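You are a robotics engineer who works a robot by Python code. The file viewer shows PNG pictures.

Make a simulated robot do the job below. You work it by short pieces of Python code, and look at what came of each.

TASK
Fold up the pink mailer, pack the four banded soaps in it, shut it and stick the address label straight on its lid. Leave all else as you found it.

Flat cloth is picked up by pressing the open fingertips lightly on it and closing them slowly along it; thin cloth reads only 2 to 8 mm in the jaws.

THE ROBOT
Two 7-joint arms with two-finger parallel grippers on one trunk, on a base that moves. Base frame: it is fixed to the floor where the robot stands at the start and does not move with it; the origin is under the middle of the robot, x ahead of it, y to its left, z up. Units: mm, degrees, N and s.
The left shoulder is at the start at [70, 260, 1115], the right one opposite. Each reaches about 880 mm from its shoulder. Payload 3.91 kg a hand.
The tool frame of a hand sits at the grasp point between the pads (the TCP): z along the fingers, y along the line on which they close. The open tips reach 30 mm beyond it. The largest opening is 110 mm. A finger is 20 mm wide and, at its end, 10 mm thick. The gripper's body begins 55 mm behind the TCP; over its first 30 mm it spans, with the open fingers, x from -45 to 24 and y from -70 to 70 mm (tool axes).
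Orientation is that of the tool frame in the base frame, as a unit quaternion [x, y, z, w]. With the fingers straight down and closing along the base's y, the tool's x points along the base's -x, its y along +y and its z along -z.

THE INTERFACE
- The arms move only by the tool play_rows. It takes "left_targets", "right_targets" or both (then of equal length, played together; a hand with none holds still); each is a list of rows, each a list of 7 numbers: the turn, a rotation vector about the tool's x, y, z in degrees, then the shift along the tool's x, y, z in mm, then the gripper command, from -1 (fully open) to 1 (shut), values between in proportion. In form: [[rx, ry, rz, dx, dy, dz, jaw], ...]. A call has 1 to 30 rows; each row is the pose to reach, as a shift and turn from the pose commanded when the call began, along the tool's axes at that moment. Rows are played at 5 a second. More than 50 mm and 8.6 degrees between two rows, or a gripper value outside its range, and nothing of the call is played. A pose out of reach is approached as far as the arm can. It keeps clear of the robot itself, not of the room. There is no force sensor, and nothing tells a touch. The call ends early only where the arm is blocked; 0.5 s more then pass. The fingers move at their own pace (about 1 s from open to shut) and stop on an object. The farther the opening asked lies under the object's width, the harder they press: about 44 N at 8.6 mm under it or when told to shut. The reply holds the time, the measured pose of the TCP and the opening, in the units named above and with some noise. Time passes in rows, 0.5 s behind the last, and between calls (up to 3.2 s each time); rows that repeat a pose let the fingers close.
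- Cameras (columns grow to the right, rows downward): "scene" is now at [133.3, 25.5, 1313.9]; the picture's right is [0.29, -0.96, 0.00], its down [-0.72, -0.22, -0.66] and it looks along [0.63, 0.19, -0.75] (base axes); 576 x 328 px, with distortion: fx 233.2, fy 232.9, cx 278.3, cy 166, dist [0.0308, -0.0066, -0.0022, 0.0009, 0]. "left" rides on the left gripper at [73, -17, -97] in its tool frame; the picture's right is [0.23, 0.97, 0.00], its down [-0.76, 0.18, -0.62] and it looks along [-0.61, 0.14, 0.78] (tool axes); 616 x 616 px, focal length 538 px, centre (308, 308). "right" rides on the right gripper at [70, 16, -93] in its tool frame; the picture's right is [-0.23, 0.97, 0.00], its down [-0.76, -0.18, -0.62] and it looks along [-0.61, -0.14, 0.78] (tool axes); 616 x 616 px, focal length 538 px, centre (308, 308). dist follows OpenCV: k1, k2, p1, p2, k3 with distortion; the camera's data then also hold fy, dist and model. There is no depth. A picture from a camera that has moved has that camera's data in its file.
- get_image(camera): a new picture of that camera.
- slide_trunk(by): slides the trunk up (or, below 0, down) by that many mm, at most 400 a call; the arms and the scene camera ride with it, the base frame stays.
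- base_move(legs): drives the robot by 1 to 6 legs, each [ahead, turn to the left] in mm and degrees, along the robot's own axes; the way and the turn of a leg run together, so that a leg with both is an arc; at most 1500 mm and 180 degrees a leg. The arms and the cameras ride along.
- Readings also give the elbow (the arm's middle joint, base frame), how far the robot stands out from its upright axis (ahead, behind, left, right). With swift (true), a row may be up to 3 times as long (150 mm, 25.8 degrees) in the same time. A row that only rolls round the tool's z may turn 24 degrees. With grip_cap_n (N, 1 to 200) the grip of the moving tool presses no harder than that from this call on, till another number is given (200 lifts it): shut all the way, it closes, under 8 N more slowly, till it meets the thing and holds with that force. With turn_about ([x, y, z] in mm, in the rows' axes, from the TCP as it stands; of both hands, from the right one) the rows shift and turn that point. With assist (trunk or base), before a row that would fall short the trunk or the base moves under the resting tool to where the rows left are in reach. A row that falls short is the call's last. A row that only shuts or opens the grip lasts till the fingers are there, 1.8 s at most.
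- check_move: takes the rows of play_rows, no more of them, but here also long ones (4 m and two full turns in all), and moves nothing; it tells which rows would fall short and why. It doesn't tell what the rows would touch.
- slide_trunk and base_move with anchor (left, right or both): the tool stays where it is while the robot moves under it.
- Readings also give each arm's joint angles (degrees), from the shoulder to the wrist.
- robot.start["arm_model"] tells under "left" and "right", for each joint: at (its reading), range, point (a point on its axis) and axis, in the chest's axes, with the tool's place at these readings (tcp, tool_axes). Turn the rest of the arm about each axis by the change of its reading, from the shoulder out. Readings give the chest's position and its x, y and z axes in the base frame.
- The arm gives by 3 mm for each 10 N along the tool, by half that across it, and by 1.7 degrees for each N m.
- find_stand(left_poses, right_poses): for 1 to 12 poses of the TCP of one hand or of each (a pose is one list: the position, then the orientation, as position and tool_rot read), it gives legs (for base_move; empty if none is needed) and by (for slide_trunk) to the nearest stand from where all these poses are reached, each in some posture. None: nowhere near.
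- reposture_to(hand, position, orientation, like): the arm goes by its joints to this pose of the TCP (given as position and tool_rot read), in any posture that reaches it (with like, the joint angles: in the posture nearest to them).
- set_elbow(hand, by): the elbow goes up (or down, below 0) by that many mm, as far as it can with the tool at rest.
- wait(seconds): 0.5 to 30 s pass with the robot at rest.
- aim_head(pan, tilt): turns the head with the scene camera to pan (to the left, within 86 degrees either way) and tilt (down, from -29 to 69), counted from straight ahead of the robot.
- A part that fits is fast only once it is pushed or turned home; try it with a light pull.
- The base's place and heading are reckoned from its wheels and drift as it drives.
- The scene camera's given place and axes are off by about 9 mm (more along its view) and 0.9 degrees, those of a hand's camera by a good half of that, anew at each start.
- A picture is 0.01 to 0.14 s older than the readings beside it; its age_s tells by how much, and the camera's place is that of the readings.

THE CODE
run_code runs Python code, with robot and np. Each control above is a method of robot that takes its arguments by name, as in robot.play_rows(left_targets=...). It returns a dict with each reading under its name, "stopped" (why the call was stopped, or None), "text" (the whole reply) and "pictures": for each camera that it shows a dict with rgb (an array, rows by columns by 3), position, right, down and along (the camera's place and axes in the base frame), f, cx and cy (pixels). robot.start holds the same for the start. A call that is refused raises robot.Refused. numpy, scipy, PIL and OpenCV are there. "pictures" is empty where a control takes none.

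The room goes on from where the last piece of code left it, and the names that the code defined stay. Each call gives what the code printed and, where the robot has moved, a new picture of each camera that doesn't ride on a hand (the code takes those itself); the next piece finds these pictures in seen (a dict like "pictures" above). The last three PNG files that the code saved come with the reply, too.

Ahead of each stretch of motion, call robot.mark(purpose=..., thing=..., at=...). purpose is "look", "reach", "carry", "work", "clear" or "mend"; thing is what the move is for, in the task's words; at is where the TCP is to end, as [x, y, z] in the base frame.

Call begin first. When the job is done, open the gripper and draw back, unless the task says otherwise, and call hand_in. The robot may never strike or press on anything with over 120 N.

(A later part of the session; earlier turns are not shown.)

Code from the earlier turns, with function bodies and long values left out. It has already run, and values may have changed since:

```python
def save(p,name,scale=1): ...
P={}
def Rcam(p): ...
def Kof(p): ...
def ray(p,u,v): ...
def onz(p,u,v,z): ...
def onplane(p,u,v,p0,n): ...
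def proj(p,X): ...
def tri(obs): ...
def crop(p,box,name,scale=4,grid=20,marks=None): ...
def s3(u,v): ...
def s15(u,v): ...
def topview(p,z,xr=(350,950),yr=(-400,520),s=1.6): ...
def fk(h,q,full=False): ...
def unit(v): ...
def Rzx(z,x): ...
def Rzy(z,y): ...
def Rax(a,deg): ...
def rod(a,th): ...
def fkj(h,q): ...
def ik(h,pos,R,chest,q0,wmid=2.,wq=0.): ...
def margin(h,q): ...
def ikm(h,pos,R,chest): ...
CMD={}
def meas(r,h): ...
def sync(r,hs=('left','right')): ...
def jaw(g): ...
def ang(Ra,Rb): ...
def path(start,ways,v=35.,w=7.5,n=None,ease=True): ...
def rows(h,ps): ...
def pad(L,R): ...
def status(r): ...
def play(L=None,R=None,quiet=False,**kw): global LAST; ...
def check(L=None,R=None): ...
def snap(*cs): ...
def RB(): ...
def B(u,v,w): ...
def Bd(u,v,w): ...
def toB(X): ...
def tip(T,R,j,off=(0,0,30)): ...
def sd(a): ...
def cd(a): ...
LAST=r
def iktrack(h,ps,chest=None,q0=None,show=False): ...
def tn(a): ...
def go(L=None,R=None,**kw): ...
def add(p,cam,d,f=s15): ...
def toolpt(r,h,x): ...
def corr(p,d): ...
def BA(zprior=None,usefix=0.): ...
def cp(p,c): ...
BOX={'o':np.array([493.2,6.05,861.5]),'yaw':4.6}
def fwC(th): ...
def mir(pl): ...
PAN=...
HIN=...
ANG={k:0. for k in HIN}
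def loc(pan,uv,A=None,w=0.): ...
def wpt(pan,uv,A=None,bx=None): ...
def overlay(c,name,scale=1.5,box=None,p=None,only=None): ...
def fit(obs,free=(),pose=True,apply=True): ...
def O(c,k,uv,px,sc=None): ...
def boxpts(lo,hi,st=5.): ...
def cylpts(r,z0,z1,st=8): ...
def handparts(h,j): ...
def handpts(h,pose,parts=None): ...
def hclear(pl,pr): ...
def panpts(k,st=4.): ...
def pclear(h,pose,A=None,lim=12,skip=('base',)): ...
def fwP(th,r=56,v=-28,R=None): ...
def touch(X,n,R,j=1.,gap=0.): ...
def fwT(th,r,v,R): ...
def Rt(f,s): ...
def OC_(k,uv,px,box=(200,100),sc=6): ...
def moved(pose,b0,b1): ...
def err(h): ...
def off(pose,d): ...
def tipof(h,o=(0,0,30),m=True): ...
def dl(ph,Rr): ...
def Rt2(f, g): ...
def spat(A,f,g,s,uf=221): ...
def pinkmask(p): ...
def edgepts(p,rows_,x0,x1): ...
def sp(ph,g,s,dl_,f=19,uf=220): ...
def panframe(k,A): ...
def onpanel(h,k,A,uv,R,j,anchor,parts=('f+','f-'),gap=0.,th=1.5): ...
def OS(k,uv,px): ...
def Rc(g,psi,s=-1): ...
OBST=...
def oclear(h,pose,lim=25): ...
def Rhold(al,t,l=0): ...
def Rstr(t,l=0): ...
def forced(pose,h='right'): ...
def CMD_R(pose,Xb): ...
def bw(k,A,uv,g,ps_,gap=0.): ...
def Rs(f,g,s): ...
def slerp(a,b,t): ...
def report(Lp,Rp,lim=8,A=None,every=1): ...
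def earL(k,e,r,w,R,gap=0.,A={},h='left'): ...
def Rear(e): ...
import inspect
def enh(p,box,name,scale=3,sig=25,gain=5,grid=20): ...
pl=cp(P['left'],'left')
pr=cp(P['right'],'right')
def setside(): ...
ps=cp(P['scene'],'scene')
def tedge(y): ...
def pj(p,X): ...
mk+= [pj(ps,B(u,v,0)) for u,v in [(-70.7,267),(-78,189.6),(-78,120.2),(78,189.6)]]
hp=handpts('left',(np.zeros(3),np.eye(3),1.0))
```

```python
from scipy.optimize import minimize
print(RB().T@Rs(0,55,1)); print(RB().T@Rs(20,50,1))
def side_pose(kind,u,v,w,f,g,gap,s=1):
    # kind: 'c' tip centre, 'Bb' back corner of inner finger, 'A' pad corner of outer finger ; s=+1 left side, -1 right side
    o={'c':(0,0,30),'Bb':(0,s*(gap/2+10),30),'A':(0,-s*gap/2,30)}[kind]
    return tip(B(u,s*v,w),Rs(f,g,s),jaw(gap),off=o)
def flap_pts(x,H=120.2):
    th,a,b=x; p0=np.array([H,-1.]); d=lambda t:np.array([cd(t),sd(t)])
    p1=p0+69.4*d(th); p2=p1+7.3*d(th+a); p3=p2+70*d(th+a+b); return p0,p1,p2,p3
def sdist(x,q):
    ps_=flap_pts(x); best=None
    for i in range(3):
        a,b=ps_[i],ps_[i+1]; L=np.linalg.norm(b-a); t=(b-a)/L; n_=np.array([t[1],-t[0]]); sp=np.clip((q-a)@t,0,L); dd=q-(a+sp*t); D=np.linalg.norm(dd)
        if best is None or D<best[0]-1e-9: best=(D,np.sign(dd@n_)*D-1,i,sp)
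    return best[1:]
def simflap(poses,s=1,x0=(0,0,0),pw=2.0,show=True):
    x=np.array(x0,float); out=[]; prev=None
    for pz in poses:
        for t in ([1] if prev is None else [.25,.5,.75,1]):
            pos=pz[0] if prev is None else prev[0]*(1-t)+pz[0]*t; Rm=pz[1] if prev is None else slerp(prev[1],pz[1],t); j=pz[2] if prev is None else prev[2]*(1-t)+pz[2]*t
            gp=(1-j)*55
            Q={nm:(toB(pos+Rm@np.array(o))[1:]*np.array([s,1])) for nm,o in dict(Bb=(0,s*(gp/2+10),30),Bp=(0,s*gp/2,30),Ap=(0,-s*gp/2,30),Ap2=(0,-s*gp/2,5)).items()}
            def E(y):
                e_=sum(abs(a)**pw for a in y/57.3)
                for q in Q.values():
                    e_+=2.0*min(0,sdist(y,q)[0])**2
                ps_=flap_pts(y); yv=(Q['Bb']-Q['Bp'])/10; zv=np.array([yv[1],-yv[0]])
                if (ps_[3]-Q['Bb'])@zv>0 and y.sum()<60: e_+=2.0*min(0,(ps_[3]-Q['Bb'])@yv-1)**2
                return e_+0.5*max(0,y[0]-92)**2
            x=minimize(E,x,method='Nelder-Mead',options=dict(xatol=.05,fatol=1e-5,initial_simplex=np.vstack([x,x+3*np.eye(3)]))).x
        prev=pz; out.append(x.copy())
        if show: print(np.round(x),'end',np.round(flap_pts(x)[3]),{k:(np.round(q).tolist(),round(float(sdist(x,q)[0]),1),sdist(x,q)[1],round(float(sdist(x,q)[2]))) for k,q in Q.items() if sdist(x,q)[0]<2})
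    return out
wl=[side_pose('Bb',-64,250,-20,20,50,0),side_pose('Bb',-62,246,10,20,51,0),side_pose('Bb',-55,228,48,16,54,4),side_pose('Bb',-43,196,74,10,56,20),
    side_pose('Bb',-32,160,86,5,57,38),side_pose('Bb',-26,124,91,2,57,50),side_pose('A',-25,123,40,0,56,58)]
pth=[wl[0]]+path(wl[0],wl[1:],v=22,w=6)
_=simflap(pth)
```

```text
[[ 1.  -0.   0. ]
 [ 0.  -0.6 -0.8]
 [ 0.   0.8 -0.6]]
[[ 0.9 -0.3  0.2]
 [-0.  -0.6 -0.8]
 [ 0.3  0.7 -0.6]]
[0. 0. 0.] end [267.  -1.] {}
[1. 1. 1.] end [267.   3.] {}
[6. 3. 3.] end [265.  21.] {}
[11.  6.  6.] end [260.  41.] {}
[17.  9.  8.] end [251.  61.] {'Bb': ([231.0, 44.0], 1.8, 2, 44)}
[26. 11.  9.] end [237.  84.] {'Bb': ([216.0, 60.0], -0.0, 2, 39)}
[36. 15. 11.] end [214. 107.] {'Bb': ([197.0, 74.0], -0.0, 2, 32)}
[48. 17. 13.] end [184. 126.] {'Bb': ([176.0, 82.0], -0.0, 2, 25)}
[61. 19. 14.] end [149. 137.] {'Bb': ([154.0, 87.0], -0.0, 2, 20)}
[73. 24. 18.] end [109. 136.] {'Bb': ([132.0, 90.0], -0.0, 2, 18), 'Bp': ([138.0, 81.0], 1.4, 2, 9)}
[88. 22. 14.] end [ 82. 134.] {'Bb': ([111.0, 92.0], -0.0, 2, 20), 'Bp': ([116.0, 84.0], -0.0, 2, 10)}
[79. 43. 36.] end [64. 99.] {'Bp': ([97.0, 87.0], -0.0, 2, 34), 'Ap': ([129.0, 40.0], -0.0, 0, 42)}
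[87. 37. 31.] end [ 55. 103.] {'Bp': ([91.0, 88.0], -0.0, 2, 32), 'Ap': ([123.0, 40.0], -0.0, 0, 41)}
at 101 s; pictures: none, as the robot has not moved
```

```python
def fold_pose(ph,r,wA,u,vA=122.3,s=1,f=0):
    I=np.array([120.2-7.3*sd(ph/2),69.4+7.3*cd(ph/2)])
    Bp=I+r*np.array([-sd(ph),cd(ph)])+1.5*np.array([cd(ph),sd(ph)])
    d=Bp-np.array([vA,wA]); return side_pose('A',u,vA,wA,f,np.degrees(np.arctan2(d[1],-d[0])),np.linalg.norm(d),s),np.linalg.norm(d),np.degrees(np.arctan2(d[1],-d[0]))
for ph,r,wA in [(65,33,39),(85,34,38),(105,35,36),(125,36,34),(145,37,32),(160,38,30.5),(170,39,29.5),(180,40,29)]:
    print(ph,np.round(fold_pose(ph,r,wA,-25)[1:],1))
def tclear(h,pose):
    hp=handpts(h,pose); out={}
    for k,X_ in hp.items():
        dx=(407.3-0.0798*X_[:,1])-X_[:,0]; dz=X_[:,2]-860
        D=np.where((dx>0)&(dz>0),np.hypot(dx,dz),np.maximum(dx,dz)); out[k]=round(float(D.min()))
    return out
W1=side_pose('c',-62,286,10,20,48,0)
W2=side_pose('c',-64,273,-16,20,50,0)
allw=[W1,W2]+wl
for w_ in allw: print(np.round(w_[0]),tclear('left',w_),oclear('left',w_,60))
ptest=path(CMD['left'],allw,v=35,w=7)
print(iktrack('left',ptest,show=True))
```

```text
65 [62.7 55.8]
85 [58.  45.3]
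105 [51.8 35.7]
125 [43.5 26.4]
145 [33.1 17.8]
160 [24.2 11.9]
170 [17.8  7.7]
180 [10.9  2.1]
[351. 283. 891.] {'f+': 21, 'f-': 15, 'body': 33, 'cam': 81, 'wrist': 110} {'cam/disp': 58.7}
[352. 270. 864.] {'f+': 14, 'f-': 12, 'body': 20, 'cam': 51, 'wrist': 84} {'cam/disp': 50.1}
[359. 255. 853.] {'f+': 8, 'f-': 7, 'body': 14, 'cam': 40, 'wrist': 72} {'cam/disp': 49.5}
[362. 252. 882.] {'f+': 10, 'f-': 4, 'body': 16, 'cam': 68, 'wrist': 92} {'cam/disp': 48.7}
[374. 238. 918.] {'f+': 42, 'f-': 31, 'body': 39, 'cam': 94, 'wrist': 109} {'cam/disp': 56.0}
[395. 215. 936.] {'f+': 66, 'f-': 42, 'body': 49, 'cam': 101, 'wrist': 116} {}
[414. 188. 940.] {'f+': 79, 'f-': 39, 'body': 50, 'cam': 96, 'wrist': 115} {}
[427. 158. 940.] {'f+': 84, 'f-': 34, 'body': 51, 'cam': 92, 'wrist': 115} {}
[437. 123. 943.] {'f+': 90, 'f-': 34, 'body': 56, 'cam': 93, 'wrist': 120} {}
[400.7 213.6 938.1] [ 60.  65. -90. 137. -29. -33. -41.] 0.1 0.0
[377.7 249.1 930.8] [ 45.  74. -79. 137. -23. -25. -51.] 0.0 0.0
[359.7 272.9 915.9] [ 33.  78. -73. 134. -16. -17. -60.] 0.0 0.0
[351.3 282.4 896.9] [ 24.  79. -69. 130. -12. -10. -65.] 0.0 0.0
[351.7 274.3 869.5] [ 18.  75. -66. 126. -10.  -7. -69.] 0.0 0.0
[359.6 254.2 855.1] [ 16.  70. -63. 124. -12.  -8. -70.] 0.0 0.0
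[363.6 250.1 890.9] [ 17.  72. -59. 128. -16.  -8. -65.] 0.0 0.0
[375.  237.4 918.8] [ 21.  71. -55. 129. -23.  -6. -57.] 0.0 0.0
[393.9 216.3 935.9] [ 27.  67. -54. 128. -31.  -4. -47.] 0.0 0.0
[412.7 189.9 940. ] [ 33.  62. -55. 125. -36.  -3. -40.] 0.0 0.0
[426.5 160.2 940. ] [ 38.  56. -58. 123. -38.  -4. -36.] 0.0 0.0
[434.8 132.6 941.7] [ 42.  52. -61. 122. -40.  -7. -31.] 0.0 0.0
[436.9 122.5 942.8] [ 44.  51. -63. 121. -40.  -8. -30.] 0.0 0.0
[(array([ 60. ,  65.1, -90.3, 137.3, -28.5, -33.3, -40.7]), 0.1, 0.0, 6.67421754663124), (array([ 45.3,  73.6, -79.4, 137. , -23.3, -25. , -51.2]), 0.0, 0.0, 7.0285180198268336), (array([ 32.9,  78.3, -73.2, 134.3, -16.3, -16.6, -59.8]), 0.0, 0.0, 9.723610558171629), (array([ 24. ,  78.8, -68.9, 130.3, -11.9,  -9.8, -65.2]), 0.0, 0.0, 13.689997165986938), (array([ 18. ,  74.9, -65.7, 125.6, -10.2,  -6.6, -69.3]), 0.0, 0.0, 18.396045211835755), (array([ 16.1,  70.1, -62.7, 123.6, -12.3,  -8.3, -70.4]), 0.0, 0.0, 20.426436106166264), (array([ 17.3,  72.1, -58.7, 127.8, -16.3,  -8.3, -65. ]), 0.0, 0.0, 16.233672048279217), (array([ 21.1,  71.3, -55.3, 129.1, -22.7,  -6. , -56.8]), 0.0, 0.0, 14.933744963810284), (array([ 27.2,  67.1, -53.8, 127.7, -30.5,  -3.8, -47.2]), 0.0, 0.0, 16.300969405080764), (array([ 32.7,  61.6, -55. , 124.8, -35.7,  -2.9, -40.3]), 0.0, 0.0, 19.217427731401116), (array([ 37.5,  56.4, -57.8, 122.6, -38.3,  -4.4, -35.6]), 0.0, 0.0, 21.44742951677526), (array([ 41.9,  52.1, -61.2, 121.5, -39.8,  -7. , -31.5]), 0.0, 0.0, 22.467186171331292), (array([ 44. ,  50.8, -63.3, 121.3, -39.7,  -7.9, -29.8]), 0.0, 0.0, 22.70416004578243)]
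at 101 s; pictures: none, as the robot has not moved
```

```python
W1=side_pose('c',-63,286,8,20,49,0)
robot.mark(purpose='reach',thing='left side flap of the pink mailer',at=[float(a) for a in W1[0]])
Lp=path(CMD['left'],[side_pose('c',-48,255,42,21,44,0),W1],v=38,w=7)
r=go(L=Lp)
snap('left','scene')
overlay('left','left.png',1.5)
print(err('left'),err('right'))
```

```text
every row is in reach
STOPPED time: 102.4
left_position: [375.4, 245.8, 923.2]
left_tool_rot: [0.914, 0.047, 0.217, 0.339]
left_finger_gap: 0.2
left_joint angles: [67.5, 73.2, -111.1, 135.7, -8.9, -22.7, -55.6]
left_elbow: [191.5, 614.7, 1199.8]
right_position: [483.5, -76.0, 892.6]
right_tool_rot: [0.989, 0.145, 0.001, 0.0]
right_finger_gap: 62.1
right_joint angles: [91.2, 8.0, -114.7, 96.7, -65.4, -1.7, -18.7]
right_elbow: [447.4, -284.2, 1261.3]
left joints allow a turn about the tool's z of: [110.0, -220.0]
trunk travel left (down, up): [-773.0, 167.0]
robot x, y, heading: [-2.8, -2.6, 0.0]
stands out: [583.0, 284.0, 686.0, 351.0]
chest position: [-0.1, 0.1, 1262.6]
chest axes: [[1.0, 0.0003, 0.0], [-0.0003, 1.0, 0.0001], [0.0, -0.0001, 1.0]]
head pan, tilt: [17.0, 48.5]
stopped in row 4 (left hand): the arm was blocked; the commanded pose is now the measured one
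left at [375.4 245.8 923.2] err [ 25.5 -37.2  34.7] aerr 5.8 gap 0.2 q [  68.   73. -111.  136.   -9.  -23.  -56.]
right at [483.5 -76.  892.6] err [ 2.3 -1.7  8.6] aerr 0.2 gap 62.1 q [  91.    8. -115.   97.  -65.   -2.  -19.]
chest [-0.1, 0.1, 1262.6] t 102.4 stopped stopped in row 4 (left hand): the arm was blocked; the commanded pose is now the measured one
[ 25.5 -37.2  34.7] [ 2.3 -1.7  8.6]
at 102 s; pictures: scene, left.png
```

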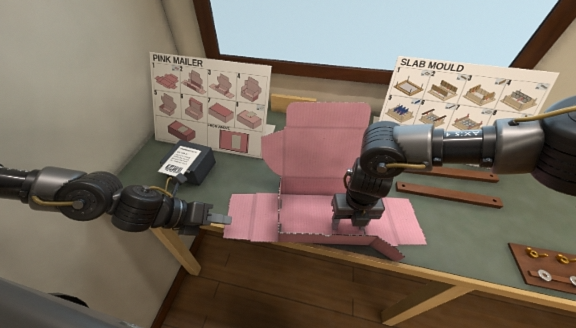

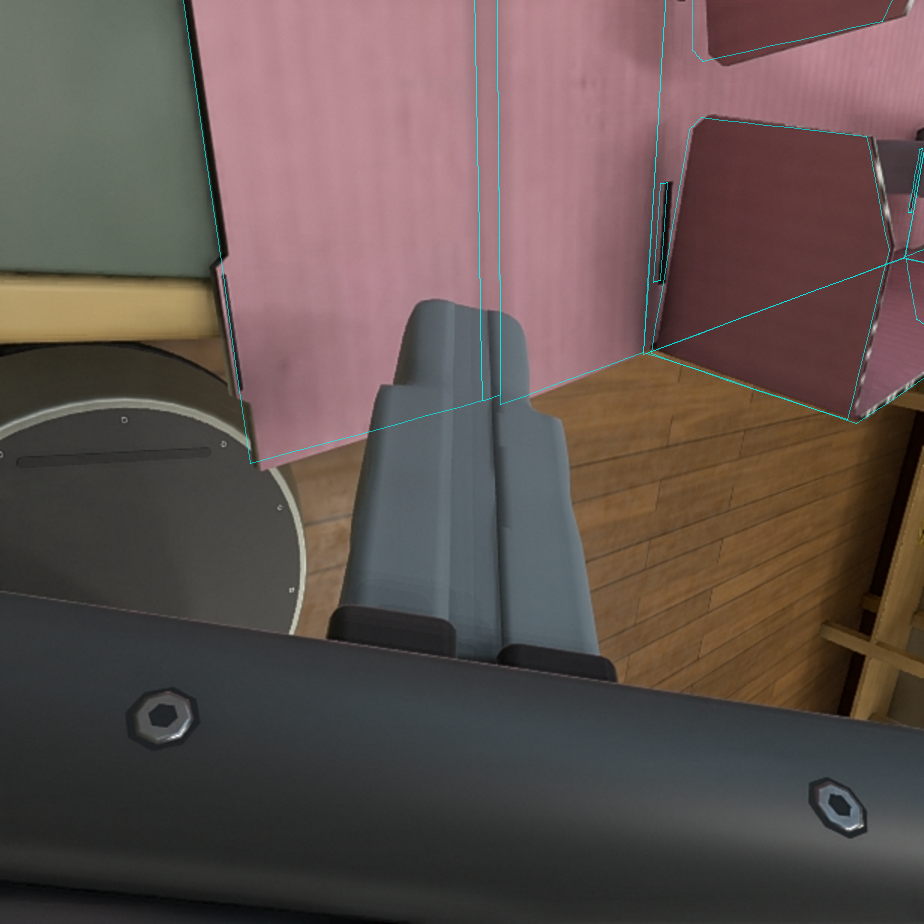

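```python
sync(LAST)
ps=cp(P['scene'],'scene')
crop(P['scene'],(0,0,300,328),'a.png',4,20)
print({k:v for k,v in robot.start.items() if k in('robot x, y, heading','stands out')})
print([k for k in robot.start.keys()])
```

```text
{'robot x, y, heading': [-2.8, -2.6, 0.0], 'stands out': [606.0, 284.0, 497.0, 323.0]}
['stopped', 'text', 'time', 'left_position', 'left_tool_rot', 'left_finger_gap', 'left_joint angles', 'left_elbow', 'right_position', 'right_tool_rot', 'right_finger_gap', 'right_joint angles', 'right_elbow', 'trunk travel left (down, up)', 'robot x, y, heading', 'stands out', 'chest position', 'chest axes', 'head pan, tilt', 'pictures', 'arm_model']
at 102 s; pictures: a.png
```

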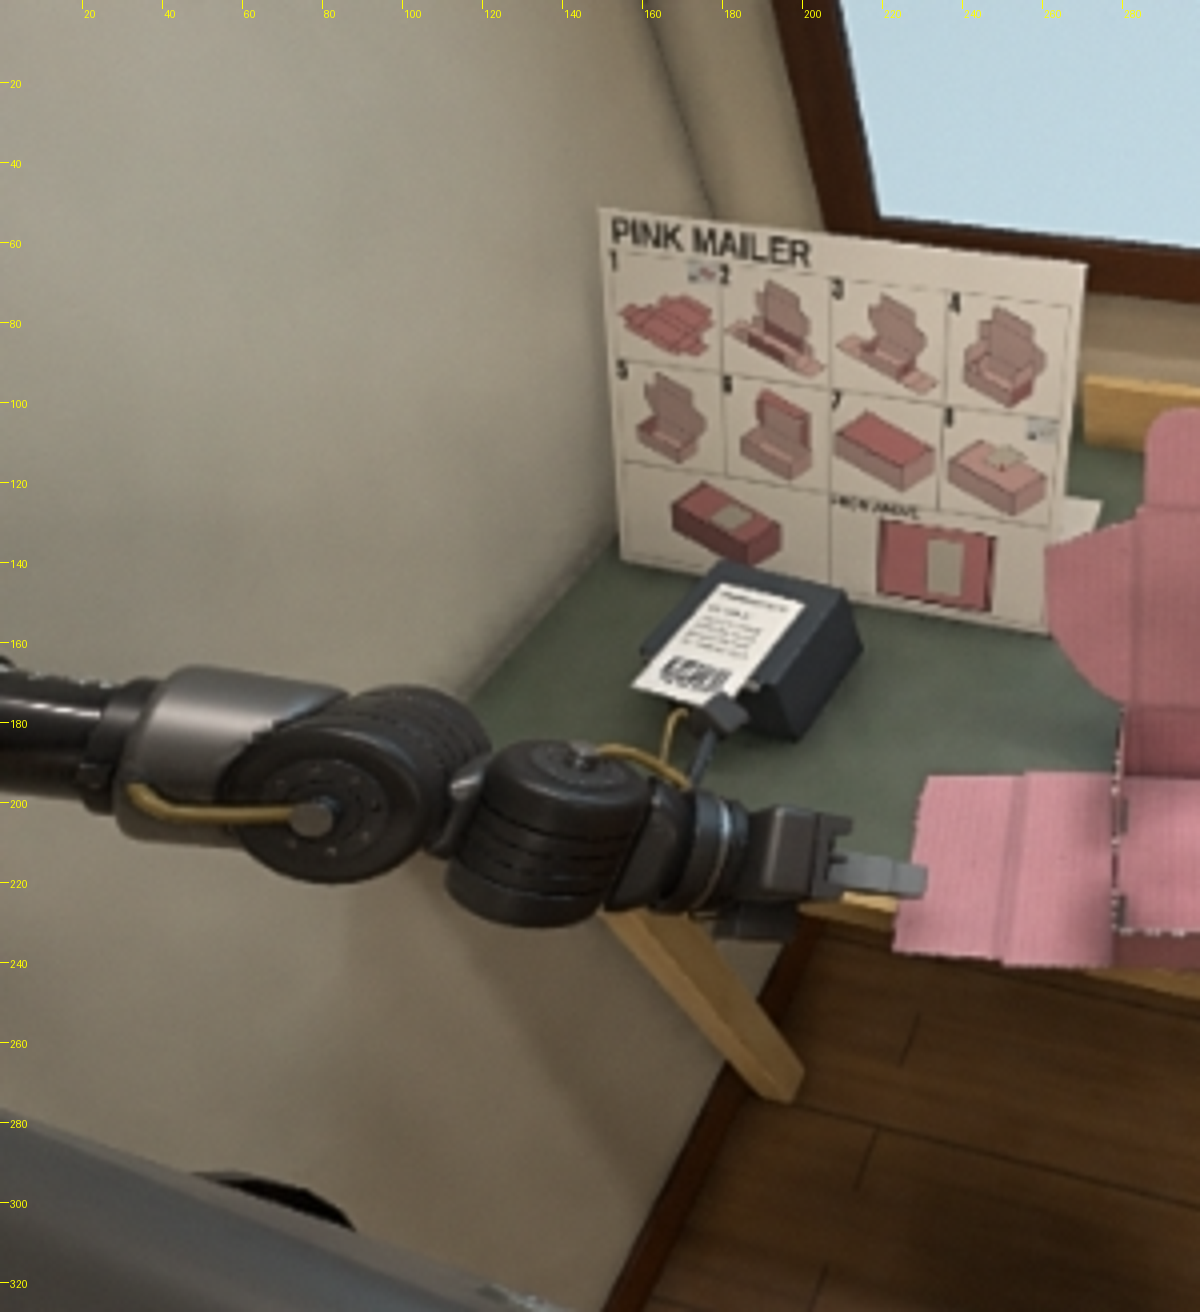

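```python
for u,v in [(203,231),(180,282),(159,328)]: print('floor',onz(ps,u,v,0))
for u,v in [(153,134),(135,153),(116,173)]: print('table',onz(ps,u,v,860))
am=robot.start['arm_model']['left']
print(am)
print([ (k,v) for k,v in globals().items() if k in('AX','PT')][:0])
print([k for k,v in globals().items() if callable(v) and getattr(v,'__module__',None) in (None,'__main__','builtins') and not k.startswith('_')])
```

```text
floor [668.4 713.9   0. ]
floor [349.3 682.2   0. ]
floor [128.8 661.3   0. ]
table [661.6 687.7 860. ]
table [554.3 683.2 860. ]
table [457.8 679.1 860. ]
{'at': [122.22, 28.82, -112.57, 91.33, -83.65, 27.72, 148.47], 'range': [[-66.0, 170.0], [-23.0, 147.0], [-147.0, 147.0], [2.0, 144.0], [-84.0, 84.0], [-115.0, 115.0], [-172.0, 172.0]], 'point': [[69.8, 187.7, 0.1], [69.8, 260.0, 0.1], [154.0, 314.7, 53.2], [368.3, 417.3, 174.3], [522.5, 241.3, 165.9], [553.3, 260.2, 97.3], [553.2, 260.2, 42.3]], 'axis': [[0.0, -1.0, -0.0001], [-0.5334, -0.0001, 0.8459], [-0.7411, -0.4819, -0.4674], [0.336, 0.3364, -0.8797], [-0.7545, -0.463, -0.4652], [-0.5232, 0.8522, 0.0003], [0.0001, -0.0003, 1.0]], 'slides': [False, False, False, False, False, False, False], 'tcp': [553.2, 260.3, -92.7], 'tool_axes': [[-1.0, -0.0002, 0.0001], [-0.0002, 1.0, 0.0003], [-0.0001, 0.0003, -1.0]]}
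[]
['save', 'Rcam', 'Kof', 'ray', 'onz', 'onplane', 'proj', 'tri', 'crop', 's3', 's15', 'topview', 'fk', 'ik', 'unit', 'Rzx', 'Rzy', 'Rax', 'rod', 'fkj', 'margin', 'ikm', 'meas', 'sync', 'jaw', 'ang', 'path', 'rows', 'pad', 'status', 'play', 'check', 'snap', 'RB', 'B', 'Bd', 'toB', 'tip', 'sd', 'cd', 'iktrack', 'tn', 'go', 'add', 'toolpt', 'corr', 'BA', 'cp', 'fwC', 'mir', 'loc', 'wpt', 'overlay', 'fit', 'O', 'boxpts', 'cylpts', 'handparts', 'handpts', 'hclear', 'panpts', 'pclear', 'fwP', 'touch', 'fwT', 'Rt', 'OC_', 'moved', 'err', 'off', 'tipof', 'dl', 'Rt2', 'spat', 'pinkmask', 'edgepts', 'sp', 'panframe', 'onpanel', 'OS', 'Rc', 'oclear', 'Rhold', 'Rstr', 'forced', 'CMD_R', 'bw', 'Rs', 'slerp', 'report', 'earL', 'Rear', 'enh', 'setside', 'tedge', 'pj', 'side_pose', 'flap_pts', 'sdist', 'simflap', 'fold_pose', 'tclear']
at 102 s; pictures: none, as the robot has not moved
```

```python
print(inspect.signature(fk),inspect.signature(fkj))
def chain(h,q,chest):
    am=robot.start['arm_model'][h]; pts=[np.array(p,float) for p in am['point']]+[np.array(am['tcp'],float)]; ax=[np.array(a,float) for a in am['axis']]; Rt_=np.array(am['tool_axes'],float).T
    for i in range(7):
        Rm=Rax(ax[i]/np.linalg.norm(ax[i]),q[i]-am['at'][i]); p=pts[i].copy()
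        for k in range(i+1,8): pts[k]=p+Rm@(pts[k]-p)
        for k in range(i+1,7): ax[k]=Rm@ax[k]
        Rt_=Rm@Rt_
    return np.array(pts)+np.array(chest),Rt_
ch=np.array(LAST['chest position'])
print(chain('left',LAST['left_joint angles'],ch)[0])
from scipy.optimize import least_squares
from scipy.spatial.transform import Rotation as Rot
def ik_q3(h,pose,q3,q0,chest,idx=2,Rb=np.eye(3)):
    def res(y):
        q=np.insert(y,idx,q3); p,Rm=chain(h,q,(0,0,0)); p=p@Rb.T+chest; Rm=Rb@Rm
        return np.r_[p[7]-pose[0],100*Rot.from_matrix(Rm.T@pose[1]).as_rotvec()]
    s_=least_squares(res,np.delete(q0,idx)); q=np.insert(s_.x,idx,q3); return q,s_.cost
rng=np.array(robot.start['arm_model']['left']['range'])
for nm,pz in [('now',CMD['left']),('W3',wl[0]),('W6',wl[3]),('W9',wl[-1])]:
    print(nm)
    for sgn in (1,-1):
        q=np.array(LAST['left_joint angles'],float)
        for q3 in (np.arange(-110,-9,15) if sgn>0 else np.arange(-125,-146,-10)):
            q,c_=ik_q3('left',pz,q3,q,ch); p,_=chain('left',q,ch)
            print('  ',np.round(q),round(c_,1),'elbow',np.round(p[3]),'wrist',np.round(p[4]),'marg',round(min((q-rng[:,0]).min(),(rng[:,1]-q).min())))
```

```text
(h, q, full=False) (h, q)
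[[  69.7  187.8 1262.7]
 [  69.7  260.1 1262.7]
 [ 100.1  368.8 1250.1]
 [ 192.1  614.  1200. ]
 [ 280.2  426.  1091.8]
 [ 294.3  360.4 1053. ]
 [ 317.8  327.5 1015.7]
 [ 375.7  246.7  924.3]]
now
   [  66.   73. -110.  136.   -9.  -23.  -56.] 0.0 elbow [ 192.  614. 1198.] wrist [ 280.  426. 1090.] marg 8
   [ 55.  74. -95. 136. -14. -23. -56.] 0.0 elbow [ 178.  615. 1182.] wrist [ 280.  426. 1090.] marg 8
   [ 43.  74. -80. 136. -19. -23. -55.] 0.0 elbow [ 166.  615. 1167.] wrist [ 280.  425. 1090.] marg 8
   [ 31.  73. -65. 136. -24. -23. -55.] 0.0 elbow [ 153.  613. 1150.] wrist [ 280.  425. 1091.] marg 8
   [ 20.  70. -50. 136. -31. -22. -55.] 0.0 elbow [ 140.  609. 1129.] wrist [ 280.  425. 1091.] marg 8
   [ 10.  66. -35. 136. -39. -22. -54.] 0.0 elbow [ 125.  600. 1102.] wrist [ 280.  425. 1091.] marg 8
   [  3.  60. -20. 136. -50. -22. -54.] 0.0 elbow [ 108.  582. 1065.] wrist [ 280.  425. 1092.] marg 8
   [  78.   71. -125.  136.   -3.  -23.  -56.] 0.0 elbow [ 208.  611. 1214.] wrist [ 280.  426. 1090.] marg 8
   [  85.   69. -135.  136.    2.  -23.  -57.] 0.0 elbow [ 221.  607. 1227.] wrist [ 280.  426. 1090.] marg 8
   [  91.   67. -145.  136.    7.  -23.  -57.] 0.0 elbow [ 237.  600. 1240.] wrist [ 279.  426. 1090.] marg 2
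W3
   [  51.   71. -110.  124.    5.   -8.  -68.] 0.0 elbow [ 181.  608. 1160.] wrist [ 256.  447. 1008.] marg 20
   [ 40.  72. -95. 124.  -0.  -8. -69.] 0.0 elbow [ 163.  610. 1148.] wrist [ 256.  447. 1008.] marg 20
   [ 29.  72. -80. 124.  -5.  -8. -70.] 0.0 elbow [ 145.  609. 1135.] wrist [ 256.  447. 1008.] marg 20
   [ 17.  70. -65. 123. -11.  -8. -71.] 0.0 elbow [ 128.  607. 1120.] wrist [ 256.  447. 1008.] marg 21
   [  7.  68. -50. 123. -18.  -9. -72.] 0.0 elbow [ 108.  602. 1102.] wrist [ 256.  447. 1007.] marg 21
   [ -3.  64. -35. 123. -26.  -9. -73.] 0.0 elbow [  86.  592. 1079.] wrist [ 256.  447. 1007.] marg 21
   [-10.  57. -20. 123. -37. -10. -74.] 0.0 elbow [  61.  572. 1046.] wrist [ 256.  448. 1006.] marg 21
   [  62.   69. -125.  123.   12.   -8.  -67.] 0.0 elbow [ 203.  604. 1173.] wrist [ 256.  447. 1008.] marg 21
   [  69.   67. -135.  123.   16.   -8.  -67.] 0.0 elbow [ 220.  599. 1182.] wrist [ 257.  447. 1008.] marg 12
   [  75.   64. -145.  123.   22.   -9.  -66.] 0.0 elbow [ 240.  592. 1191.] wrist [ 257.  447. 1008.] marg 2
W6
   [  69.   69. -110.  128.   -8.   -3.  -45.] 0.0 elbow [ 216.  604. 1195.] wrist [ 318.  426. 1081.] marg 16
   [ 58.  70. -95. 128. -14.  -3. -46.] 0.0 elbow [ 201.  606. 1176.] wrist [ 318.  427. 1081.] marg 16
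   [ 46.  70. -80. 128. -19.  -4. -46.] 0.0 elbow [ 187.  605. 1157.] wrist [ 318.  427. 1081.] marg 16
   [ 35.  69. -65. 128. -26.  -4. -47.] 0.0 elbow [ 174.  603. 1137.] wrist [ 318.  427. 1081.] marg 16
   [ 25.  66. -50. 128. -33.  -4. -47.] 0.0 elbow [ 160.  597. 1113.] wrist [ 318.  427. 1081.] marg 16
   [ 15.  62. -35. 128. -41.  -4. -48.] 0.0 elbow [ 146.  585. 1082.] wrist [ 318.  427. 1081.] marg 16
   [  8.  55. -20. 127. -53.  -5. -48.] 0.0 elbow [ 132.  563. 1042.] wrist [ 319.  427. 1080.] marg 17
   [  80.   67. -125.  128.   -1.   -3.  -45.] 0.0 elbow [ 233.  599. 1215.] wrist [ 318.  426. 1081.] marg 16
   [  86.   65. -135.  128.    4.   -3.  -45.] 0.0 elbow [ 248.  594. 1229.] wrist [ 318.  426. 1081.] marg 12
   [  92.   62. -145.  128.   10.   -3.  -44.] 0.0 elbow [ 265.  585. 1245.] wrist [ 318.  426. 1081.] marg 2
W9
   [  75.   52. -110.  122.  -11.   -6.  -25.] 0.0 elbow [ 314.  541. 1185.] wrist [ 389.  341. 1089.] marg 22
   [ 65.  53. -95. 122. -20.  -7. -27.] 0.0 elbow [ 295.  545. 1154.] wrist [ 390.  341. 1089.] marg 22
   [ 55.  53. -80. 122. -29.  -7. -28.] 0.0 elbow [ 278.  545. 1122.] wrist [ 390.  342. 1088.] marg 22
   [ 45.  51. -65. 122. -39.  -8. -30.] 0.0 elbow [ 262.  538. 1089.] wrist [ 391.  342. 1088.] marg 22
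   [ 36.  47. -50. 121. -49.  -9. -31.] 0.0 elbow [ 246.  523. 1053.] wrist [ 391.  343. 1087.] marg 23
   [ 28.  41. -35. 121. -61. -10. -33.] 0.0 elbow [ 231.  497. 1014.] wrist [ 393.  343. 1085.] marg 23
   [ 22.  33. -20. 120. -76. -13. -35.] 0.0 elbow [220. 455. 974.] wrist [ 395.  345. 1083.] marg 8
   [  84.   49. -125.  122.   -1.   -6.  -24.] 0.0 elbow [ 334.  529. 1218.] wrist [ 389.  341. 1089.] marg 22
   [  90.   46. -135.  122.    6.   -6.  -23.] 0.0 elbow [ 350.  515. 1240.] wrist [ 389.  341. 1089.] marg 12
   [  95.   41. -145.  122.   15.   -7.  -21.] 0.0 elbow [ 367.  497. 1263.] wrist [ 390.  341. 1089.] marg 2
at 102 s; pictures: none, as the robot has not moved
```

```python
def wallclear(p):
    # wall line y=670+0.08x ; elbow radius ~72
    return (670+0.08*p[3][0])-p[3][1]-72
for dz in (0,80,160):
    print('trunk +',dz)
    for nm,pz in [('now',CMD['left']),('W1',W1),('W3',wl[0]),('W6',wl[3]),('W9',wl[-1])]:
        q=np.array(LAST['left_joint angles'],float); row=[]
        for q3 in (-110,-80,-50,-30,-15,0,15):
            q,c_=ik_q3('left',pz,q3,q,ch+[0,0,dz]); p,_=chain('left',q,ch+[0,0,dz])
            row.append('%d:(z%d cl%d m%d)'%(q3,p[3][2],wallclear(p),min((q-rng[:,0]).min(),(rng[:,1]-q).min())))
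        print('  ',nm,' '.join(row))
```

```text
trunk + 0
   now -110:(z1197 cl0 m8) -80:(z1166 cl-3 m8) -50:(z1129 cl0 m8) -30:(z1091 cl12 m8) -15:(z1048 cl34 m8) 0:(z993 cl78 m7) 15:(z939 cl150 m-11)
   W1 -110:(z1195 cl-15 m15) -80:(z1177 cl-17 m15) -50:(z1153 cl-16 m15) -30:(z1127 cl-10 m15) -15:(z1094 cl2 m15) 0:(z1041 cl33 m16) 15:(z975 cl95 m10)
   W3 -110:(z1160 cl4 m20) -80:(z1134 cl0 m20) -50:(z1102 cl4 m20) -30:(z1069 cl17 m20) -15:(z1032 cl40 m21) 0:(z984 cl84 m21) 15:(z934 cl152 m4)
   W6 -110:(z1194 cl11 m16) -80:(z1157 cl7 m16) -50:(z1112 cl13 m16) -30:(z1069 cl29 m16) -15:(z1026 cl56 m16) 0:(z974 cl106 m7) 15:(z930 cl178 m-13)
   W9 -110:(z1185 cl82 m21) -80:(z1121 cl75 m22) -50:(z1052 cl94 m22) -30:(z1000 cl131 m18) -15:(z961 cl178 m2) 0:(z931 cl244 m-15) 15:(z922 cl319 m-34)
trunk + 80
   now -110:(z1230 cl16 m19) -80:(z1199 cl11 m19) -50:(z1160 cl18 m19) -30:(z1123 cl35 m19) -15:(z1084 cl64 m20) 0:(z1039 cl114 m18) 15:(z996 cl186 m-1)
   W1 -110:(z1225 cl5 m28) -80:(z1204 cl1 m28) -50:(z1174 cl5 m28) -30:(z1144 cl19 m28) -15:(z1111 cl41 m28) 0:(z1067 cl83 m28) 15:(z1020 cl146 m9)
   W3 -110:(z1189 cl29 m34) -80:(z1164 cl23 m34) -50:(z1130 cl32 m34) -30:(z1098 cl52 m34) -15:(z1066 cl82 m35) 0:(z1029 cl130 m25) 15:(z995 cl193 m7)
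   W6 -110:(z1228 cl30 m27) -80:(z1191 cl25 m27) -50:(z1146 cl34 m27) -30:(z1105 cl55 m28) -15:(z1066 cl87 m26) 0:(z1024 cl138 m10) 15:(z991 cl206 m-9)
   W9 -110:(z1213 cl98 m32) -80:(z1156 cl90 m32) -50:(z1093 cl110 m33) -30:(z1047 cl147 m23) -15:(z1015 cl193 m9) 0:(z991 cl253 m-6) 15:(z982 cl319 m-23)
trunk + 160
   now -110:(z1261 cl42 m33) -80:(z1231 cl35 m33) -50:(z1194 cl45 m33) -30:(z1159 cl69 m33) -15:(z1127 cl103 m34) 0:(z1093 cl155 m24) 15:(z1064 cl220 m8)
   W1 -110:(z1252 cl35 m37) -80:(z1230 cl29 m42) -50:(z1200 cl38 m43) -30:(z1170 cl58 m43) -15:(z1142 cl87 m42) 0:(z1109 cl131 m27) 15:(z1079 cl186 m11)
   W3 -110:(z1216 cl64 m37) -80:(z1194 cl57 m50) -50:(z1163 cl69 m50) -30:(z1135 cl95 m51) -15:(z1110 cl127 m39) 0:(z1084 cl171 m25) 15:(z1063 cl223 m12)
   W6 -110:(z1259 cl57 m37) -80:(z1225 cl50 m40) -50:(z1182 cl63 m41) -30:(z1146 cl89 m40) -15:(z1114 cl124 m27) 0:(z1084 cl173 m12) 15:(z1060 cl231 m-3)
   W9 -110:(z1244 cl123 m37) -80:(z1194 cl114 m45) -50:(z1141 cl136 m43) -30:(z1103 cl172 m27) -15:(z1078 cl214 m14) 0:(z1061 cl266 m1) 15:(z1054 cl321 m-11)
at 102 s; pictures: none, as the robot has not moved
```

```python
robot.mark(purpose='mend',thing='left elbow clear of the wall for the left side flap',at=[float(a) for a in CMD['left'][0]])
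r=robot.slide_trunk(by=150,anchor='both')
print(r['text'])
LAST=r; sync(r)
snap('left','scene','right')
overlay('left','left.png',1.5)
overlay('right','right.png',1.5)
```

```text
time: 105.2
left_position: [375.4, 245.9, 922.8]
left_tool_rot: [0.914, 0.047, 0.217, 0.339]
left_finger_gap: 0.2
left_joint angles: [48.9, 60.4, -114.8, 113.0, 11.7, -14.4, -69.4]
left_elbow: [222.1, 575.8, 1266.7]
right_position: [482.5, -74.0, 892.9]
right_tool_rot: [0.989, 0.146, 0.002, 0.0]
right_finger_gap: 62.1
right_joint angles: [75.4, 3.3, -123.2, 77.2, -53.7, -7.4, -30.8]
right_elbow: [433.0, -258.6, 1300.4]
trunk travel left (down, up): [-923.0, 17.0]
robot x, y, heading: [-2.8, -2.6, 0.0]
stands out: [583.0, 284.0, 654.0, 333.0]
chest position: [-0.7, -0.3, 1410.8]
chest axes: [[1.0, 0.0001, 0.0], [-0.0001, 1.0, -0.0003], [0.0, 0.0003, 1.0]]
head pan, tilt: [17.0, 48.5]
at 105 s; pictures: scene, left.png, right.png
```

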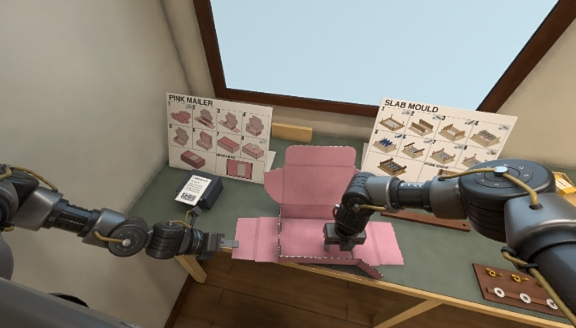

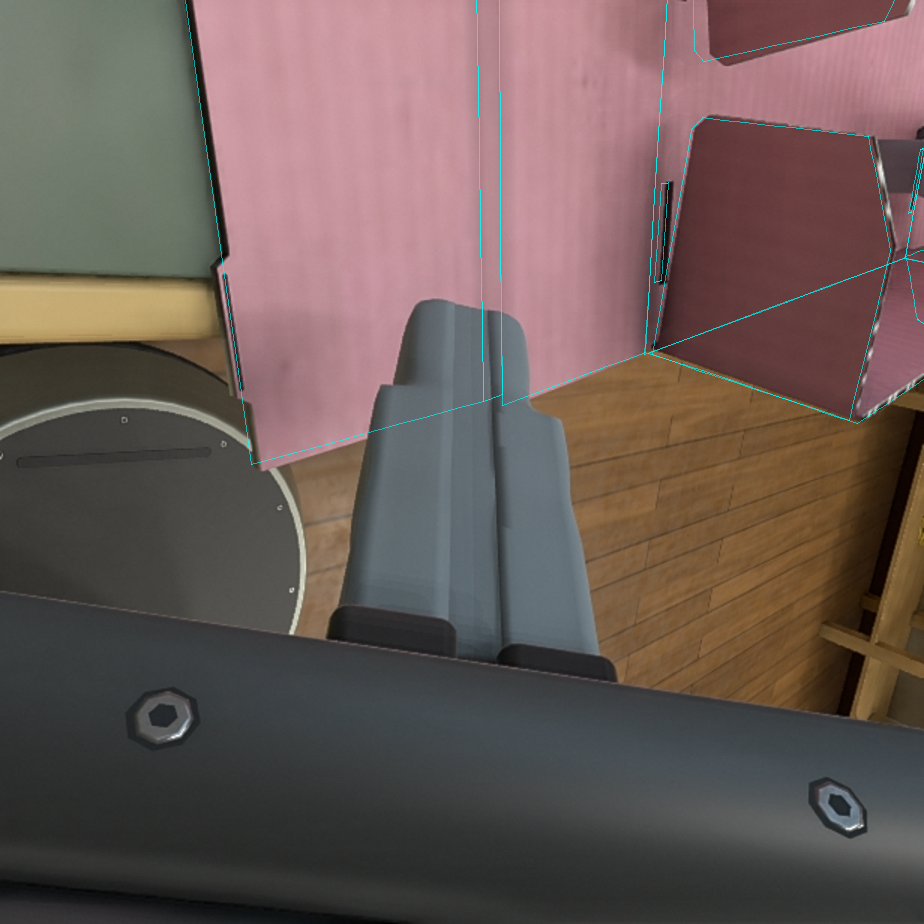

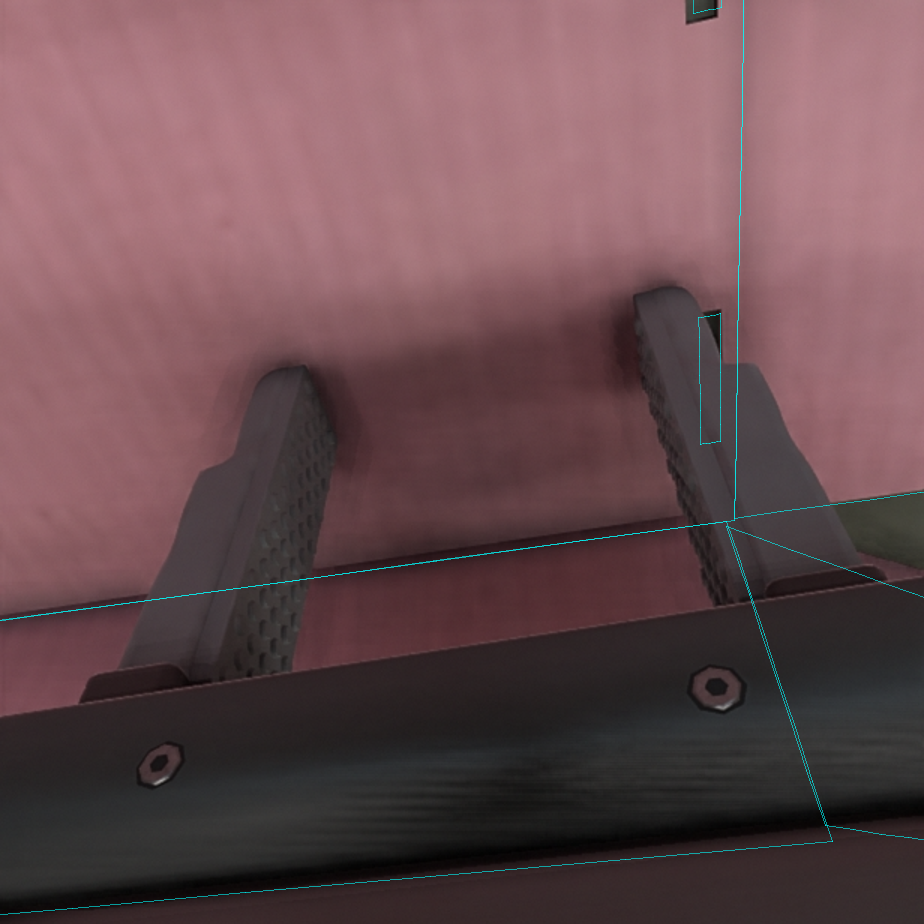

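```python
pl=cp(P['left'],'left')
for nm,uv,z in [('edge',(5,342),860),('edge',(215,338),860),('mat',(5,278),860),('mat',(210,280),860),('corner',(263,470),862),('tab',(218,268),862),('tab',(240,397),862),('end',(228,255),862),('end',(194,5),862)]:
    X_=onz(pl,uv[0]/1.5,uv[1]/1.5,z); print(nm,toB(X_),X_)
print(CMD)
```

```text
edge [-36.9 306.6  -2. ] [382.2 289.1 860. ]
edge [-43.6 269.8  -2. ] [384.8 251.8 860. ]
mat [-26.9 304.2  -2. ] [392.5 289.3 860. ]
mat [-32.5 269.   -2. ] [395.8 253.8 860. ]
corner [-73.  264.4   0. ] [357.6 239.3 862. ]
tab [-30.1 268.1   0. ] [398.3 253.4 862. ]
tab [-55.9 267.3   0. ] [373.4 246.4 862. ]
end [-28.  265.6   0. ] [400.9 251.6 862. ]
end [ 13.5 265.5   0. ] [441.2 261.7 862. ]
{'left': (array([375.4, 245.9, 922.8]), array([[ 0.9, -0.1,  0.4],
       [ 0.2, -0.8, -0.6],
       [ 0.4,  0.6, -0.7]]), 1.0), 'right': (array([482.5, -74. , 892.9]), array([[ 1. ,  0.3,  0. ],
       [ 0.3, -1. ,  0. ],
       [ 0. ,  0. , -1. ]]), -0.1272727272727272)}
at 105 s; pictures: none, as the robot has not moved
```

```python
for s_,S in((1,'L'),(-1,'R')): PAN['i'+S]=[(-75,s_*196.9),(-72,s_*265),(72,s_*265),(75,s_*196.9)]
W1=side_pose('c',-65,285,8,20,49,0)
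W2=side_pose('c',-67,273,-16,20,50,0)
wl=[side_pose('Bb',-69,249,-20,20,50,0),side_pose('Bb',-68,246,12,20,51,0),side_pose('Bb',-59,228,48,16,54,4),side_pose('Bb',-45,196,74,10,56,20),
    side_pose('Bb',-33,160,86,5,57,38),side_pose('Bb',-26,124,91,2,57,52),side_pose('A',-25,123,39,0,56,62)]
La=path(CMD['left'],[side_pose('c',-60,272,28,20,47,0),W1,W2,wl[0]],v=24,w=7)
Lb=path(wl[0],wl[1:3],v=22,w=6)
Lp=La+Lb
print(len(La),len(Lb),[min(tclear('left',p_).values()) for p_ in Lp])
hold=(np.array([482.5,-74,884.5]),CMD['right'][1],CMD['right'][2])
Rp=path(CMD['right'],[hold],n=3)+[hold]*(len(Lp)-3)
robot.mark(purpose='work',thing='left side flap of the pink mailer',at=[float(a) for a in wl[2][0]])
r=go(L=Lp,R=Rp)
snap('left')
save(P['left'],'left.png',1.5)
```

```text
6 5 [34, 29, 19, 15, 13, 12, 12, 11, 16, 28, 32]
every row is in reach
left at [367.1 239.3 917.8] err [-3.2  2.   0.2] aerr 0.4 gap 3.5 q [  47.   60. -114.  106.   14.    3.  -65.]
right at [482.7 -74.1 892.8] err [ 0.2 -0.1  8.3] aerr 0.3 gap 62.1 q [  75.    3. -123.   76.  -54.   -7.  -31.]
chest [-4.6, 1.4, 1412.6] t 107.6 stopped None
at 108 s; pictures: scene, left.png
```

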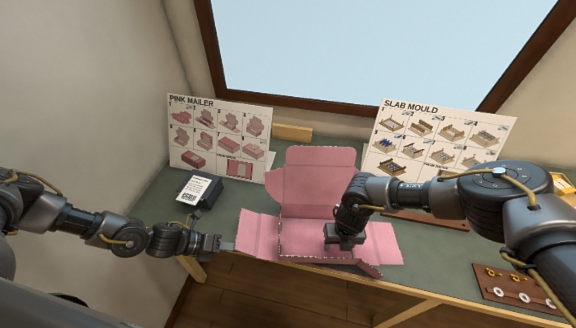

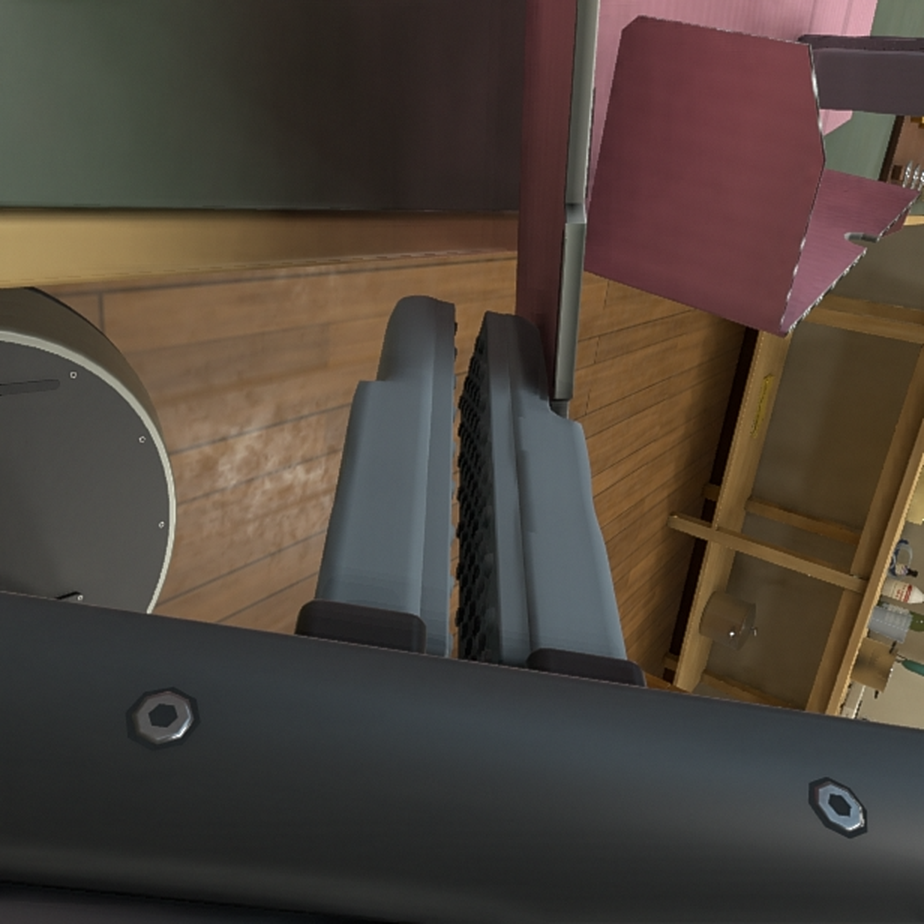

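```python
EL=np.array([-3.0,1.8,0.2])
def cor(p_,e_): return (p_[0]-e_,p_[1],p_[2])
ways=[side_pose('Bb',-53,218,66,13,56,10),side_pose('Bb',-43,192,79,9,57,24),side_pose('Bb',-33,160,87,5,57,40),side_pose('Bb',-26,124,91,2,57,54),side_pose('A',-25,123.5,39,0,56,62)]
ways=[cor(w_,EL) for w_ in ways]
Lp=path(CMD['left'],ways,v=17,w=5)
print(len(Lp),hclear(Lp[-1],CMD['right']))
robot.mark(purpose='work',thing='left side flap of the pink mailer',at=[float(a) for a in ways[-1][0]])
r=go(L=Lp)
snap('left','scene','right')
ANG.update(oL=87,tL=35,iL=31)
overlay('left','left.png',1.5)
overlay('scene','scene.png',6,box=(200,130,420,290))
print(toB(tipof('left',(0,-31,30))))
```

```text
11 (79.9, 'f+', 'body')
every row is in reach
left at [440.4 121.4 946.2] err [0.3 1.3 2.9] aerr 0.5 gap 64.7 q [  56.   44. -109.  100.   -2.    2.  -40.]
right at [482.7 -74.1 892.8] err [ 0.2 -0.1  8.3] aerr 0.3 gap 62.1 q [  75.    3. -123.   76.  -54.   -7.  -31.]
chest [-4.1, 1.4, 1413.0] t 110.8 stopped None
[-469.8  244.3 -820.2]
at 111 s; pictures: scene, left.png, scene.png
```

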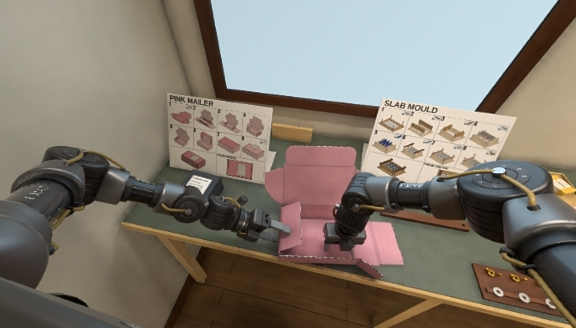

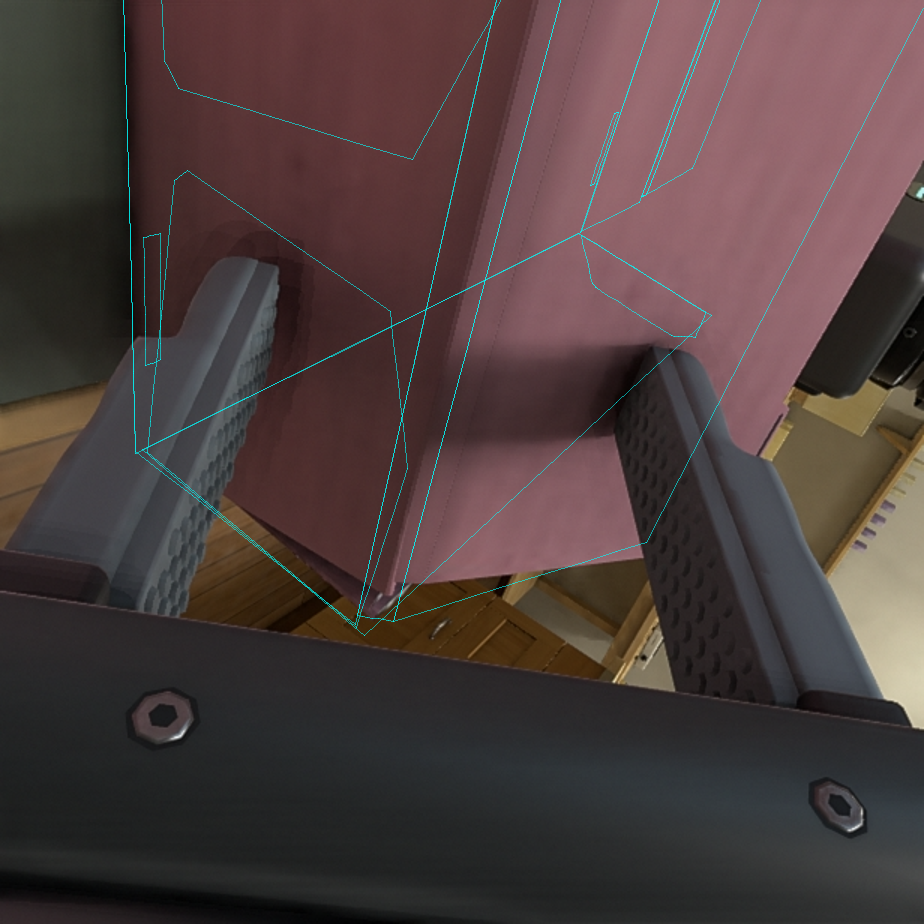

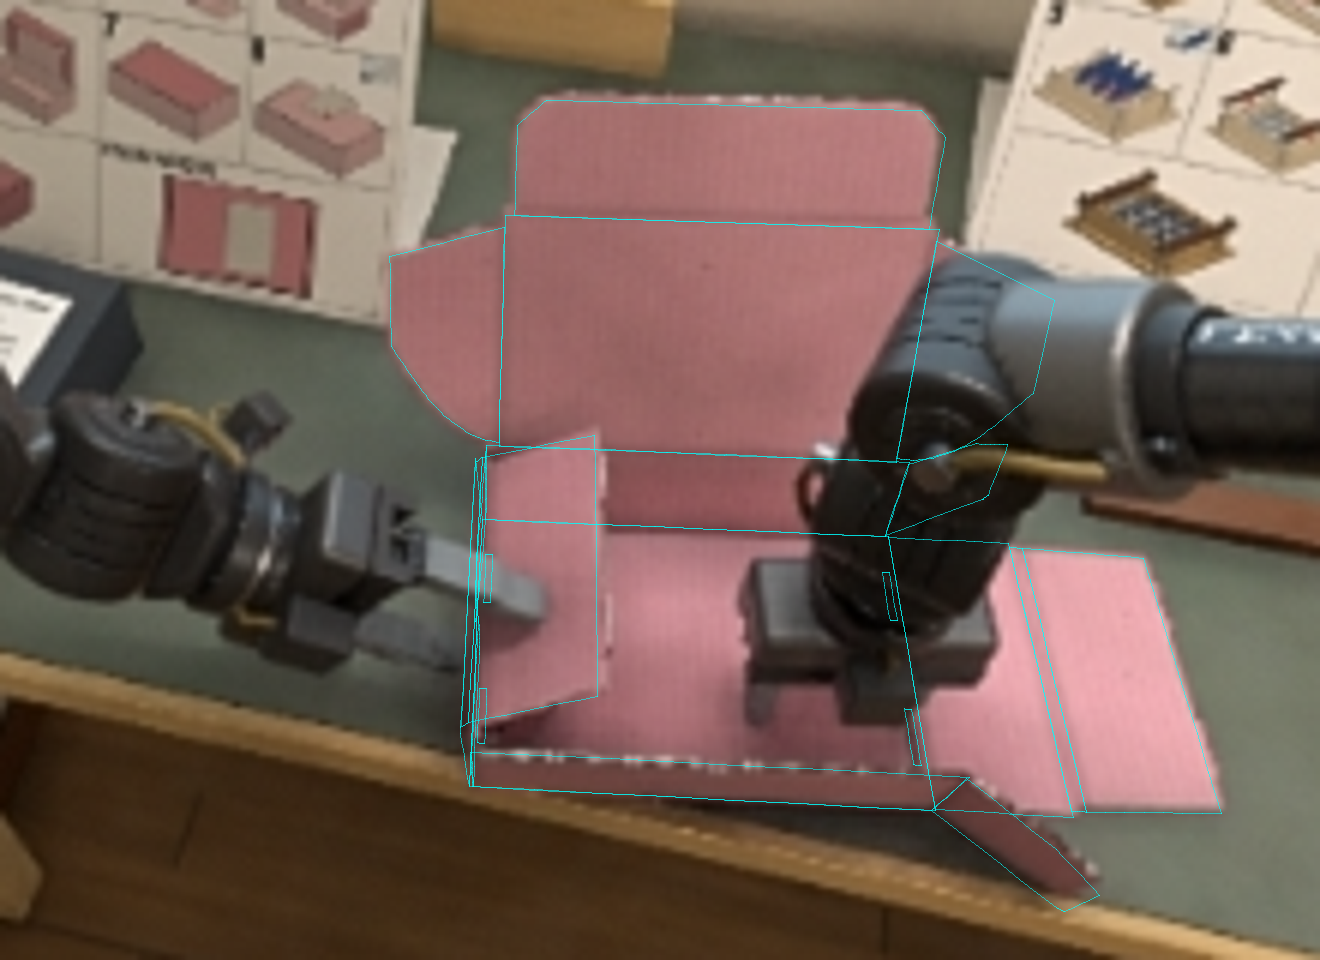

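```python
def avg(cam,n=6):
    ims=[]
    for i in range(n):
        snap(cam); ims.append(P[cam]['rgb'].astype(np.float32))
    q=dict(P[cam]); q['rgb']=np.mean(ims,0).astype(np.uint8); P[cam]=q; return q
q_=avg('scene')
crop(q_,(255,190,335,270),'a.png',12,10)
crop(P['left'],(130,300,400,450),'b.png',5,20)
print(tipof('left',(0,-32.3,30)),tipof('left',(0,32.3,30)))
```

```text
[-21.9 122.6  40.7] [-22.1  86.9  94.5]
at 111 s; pictures: a.png, b.png
```

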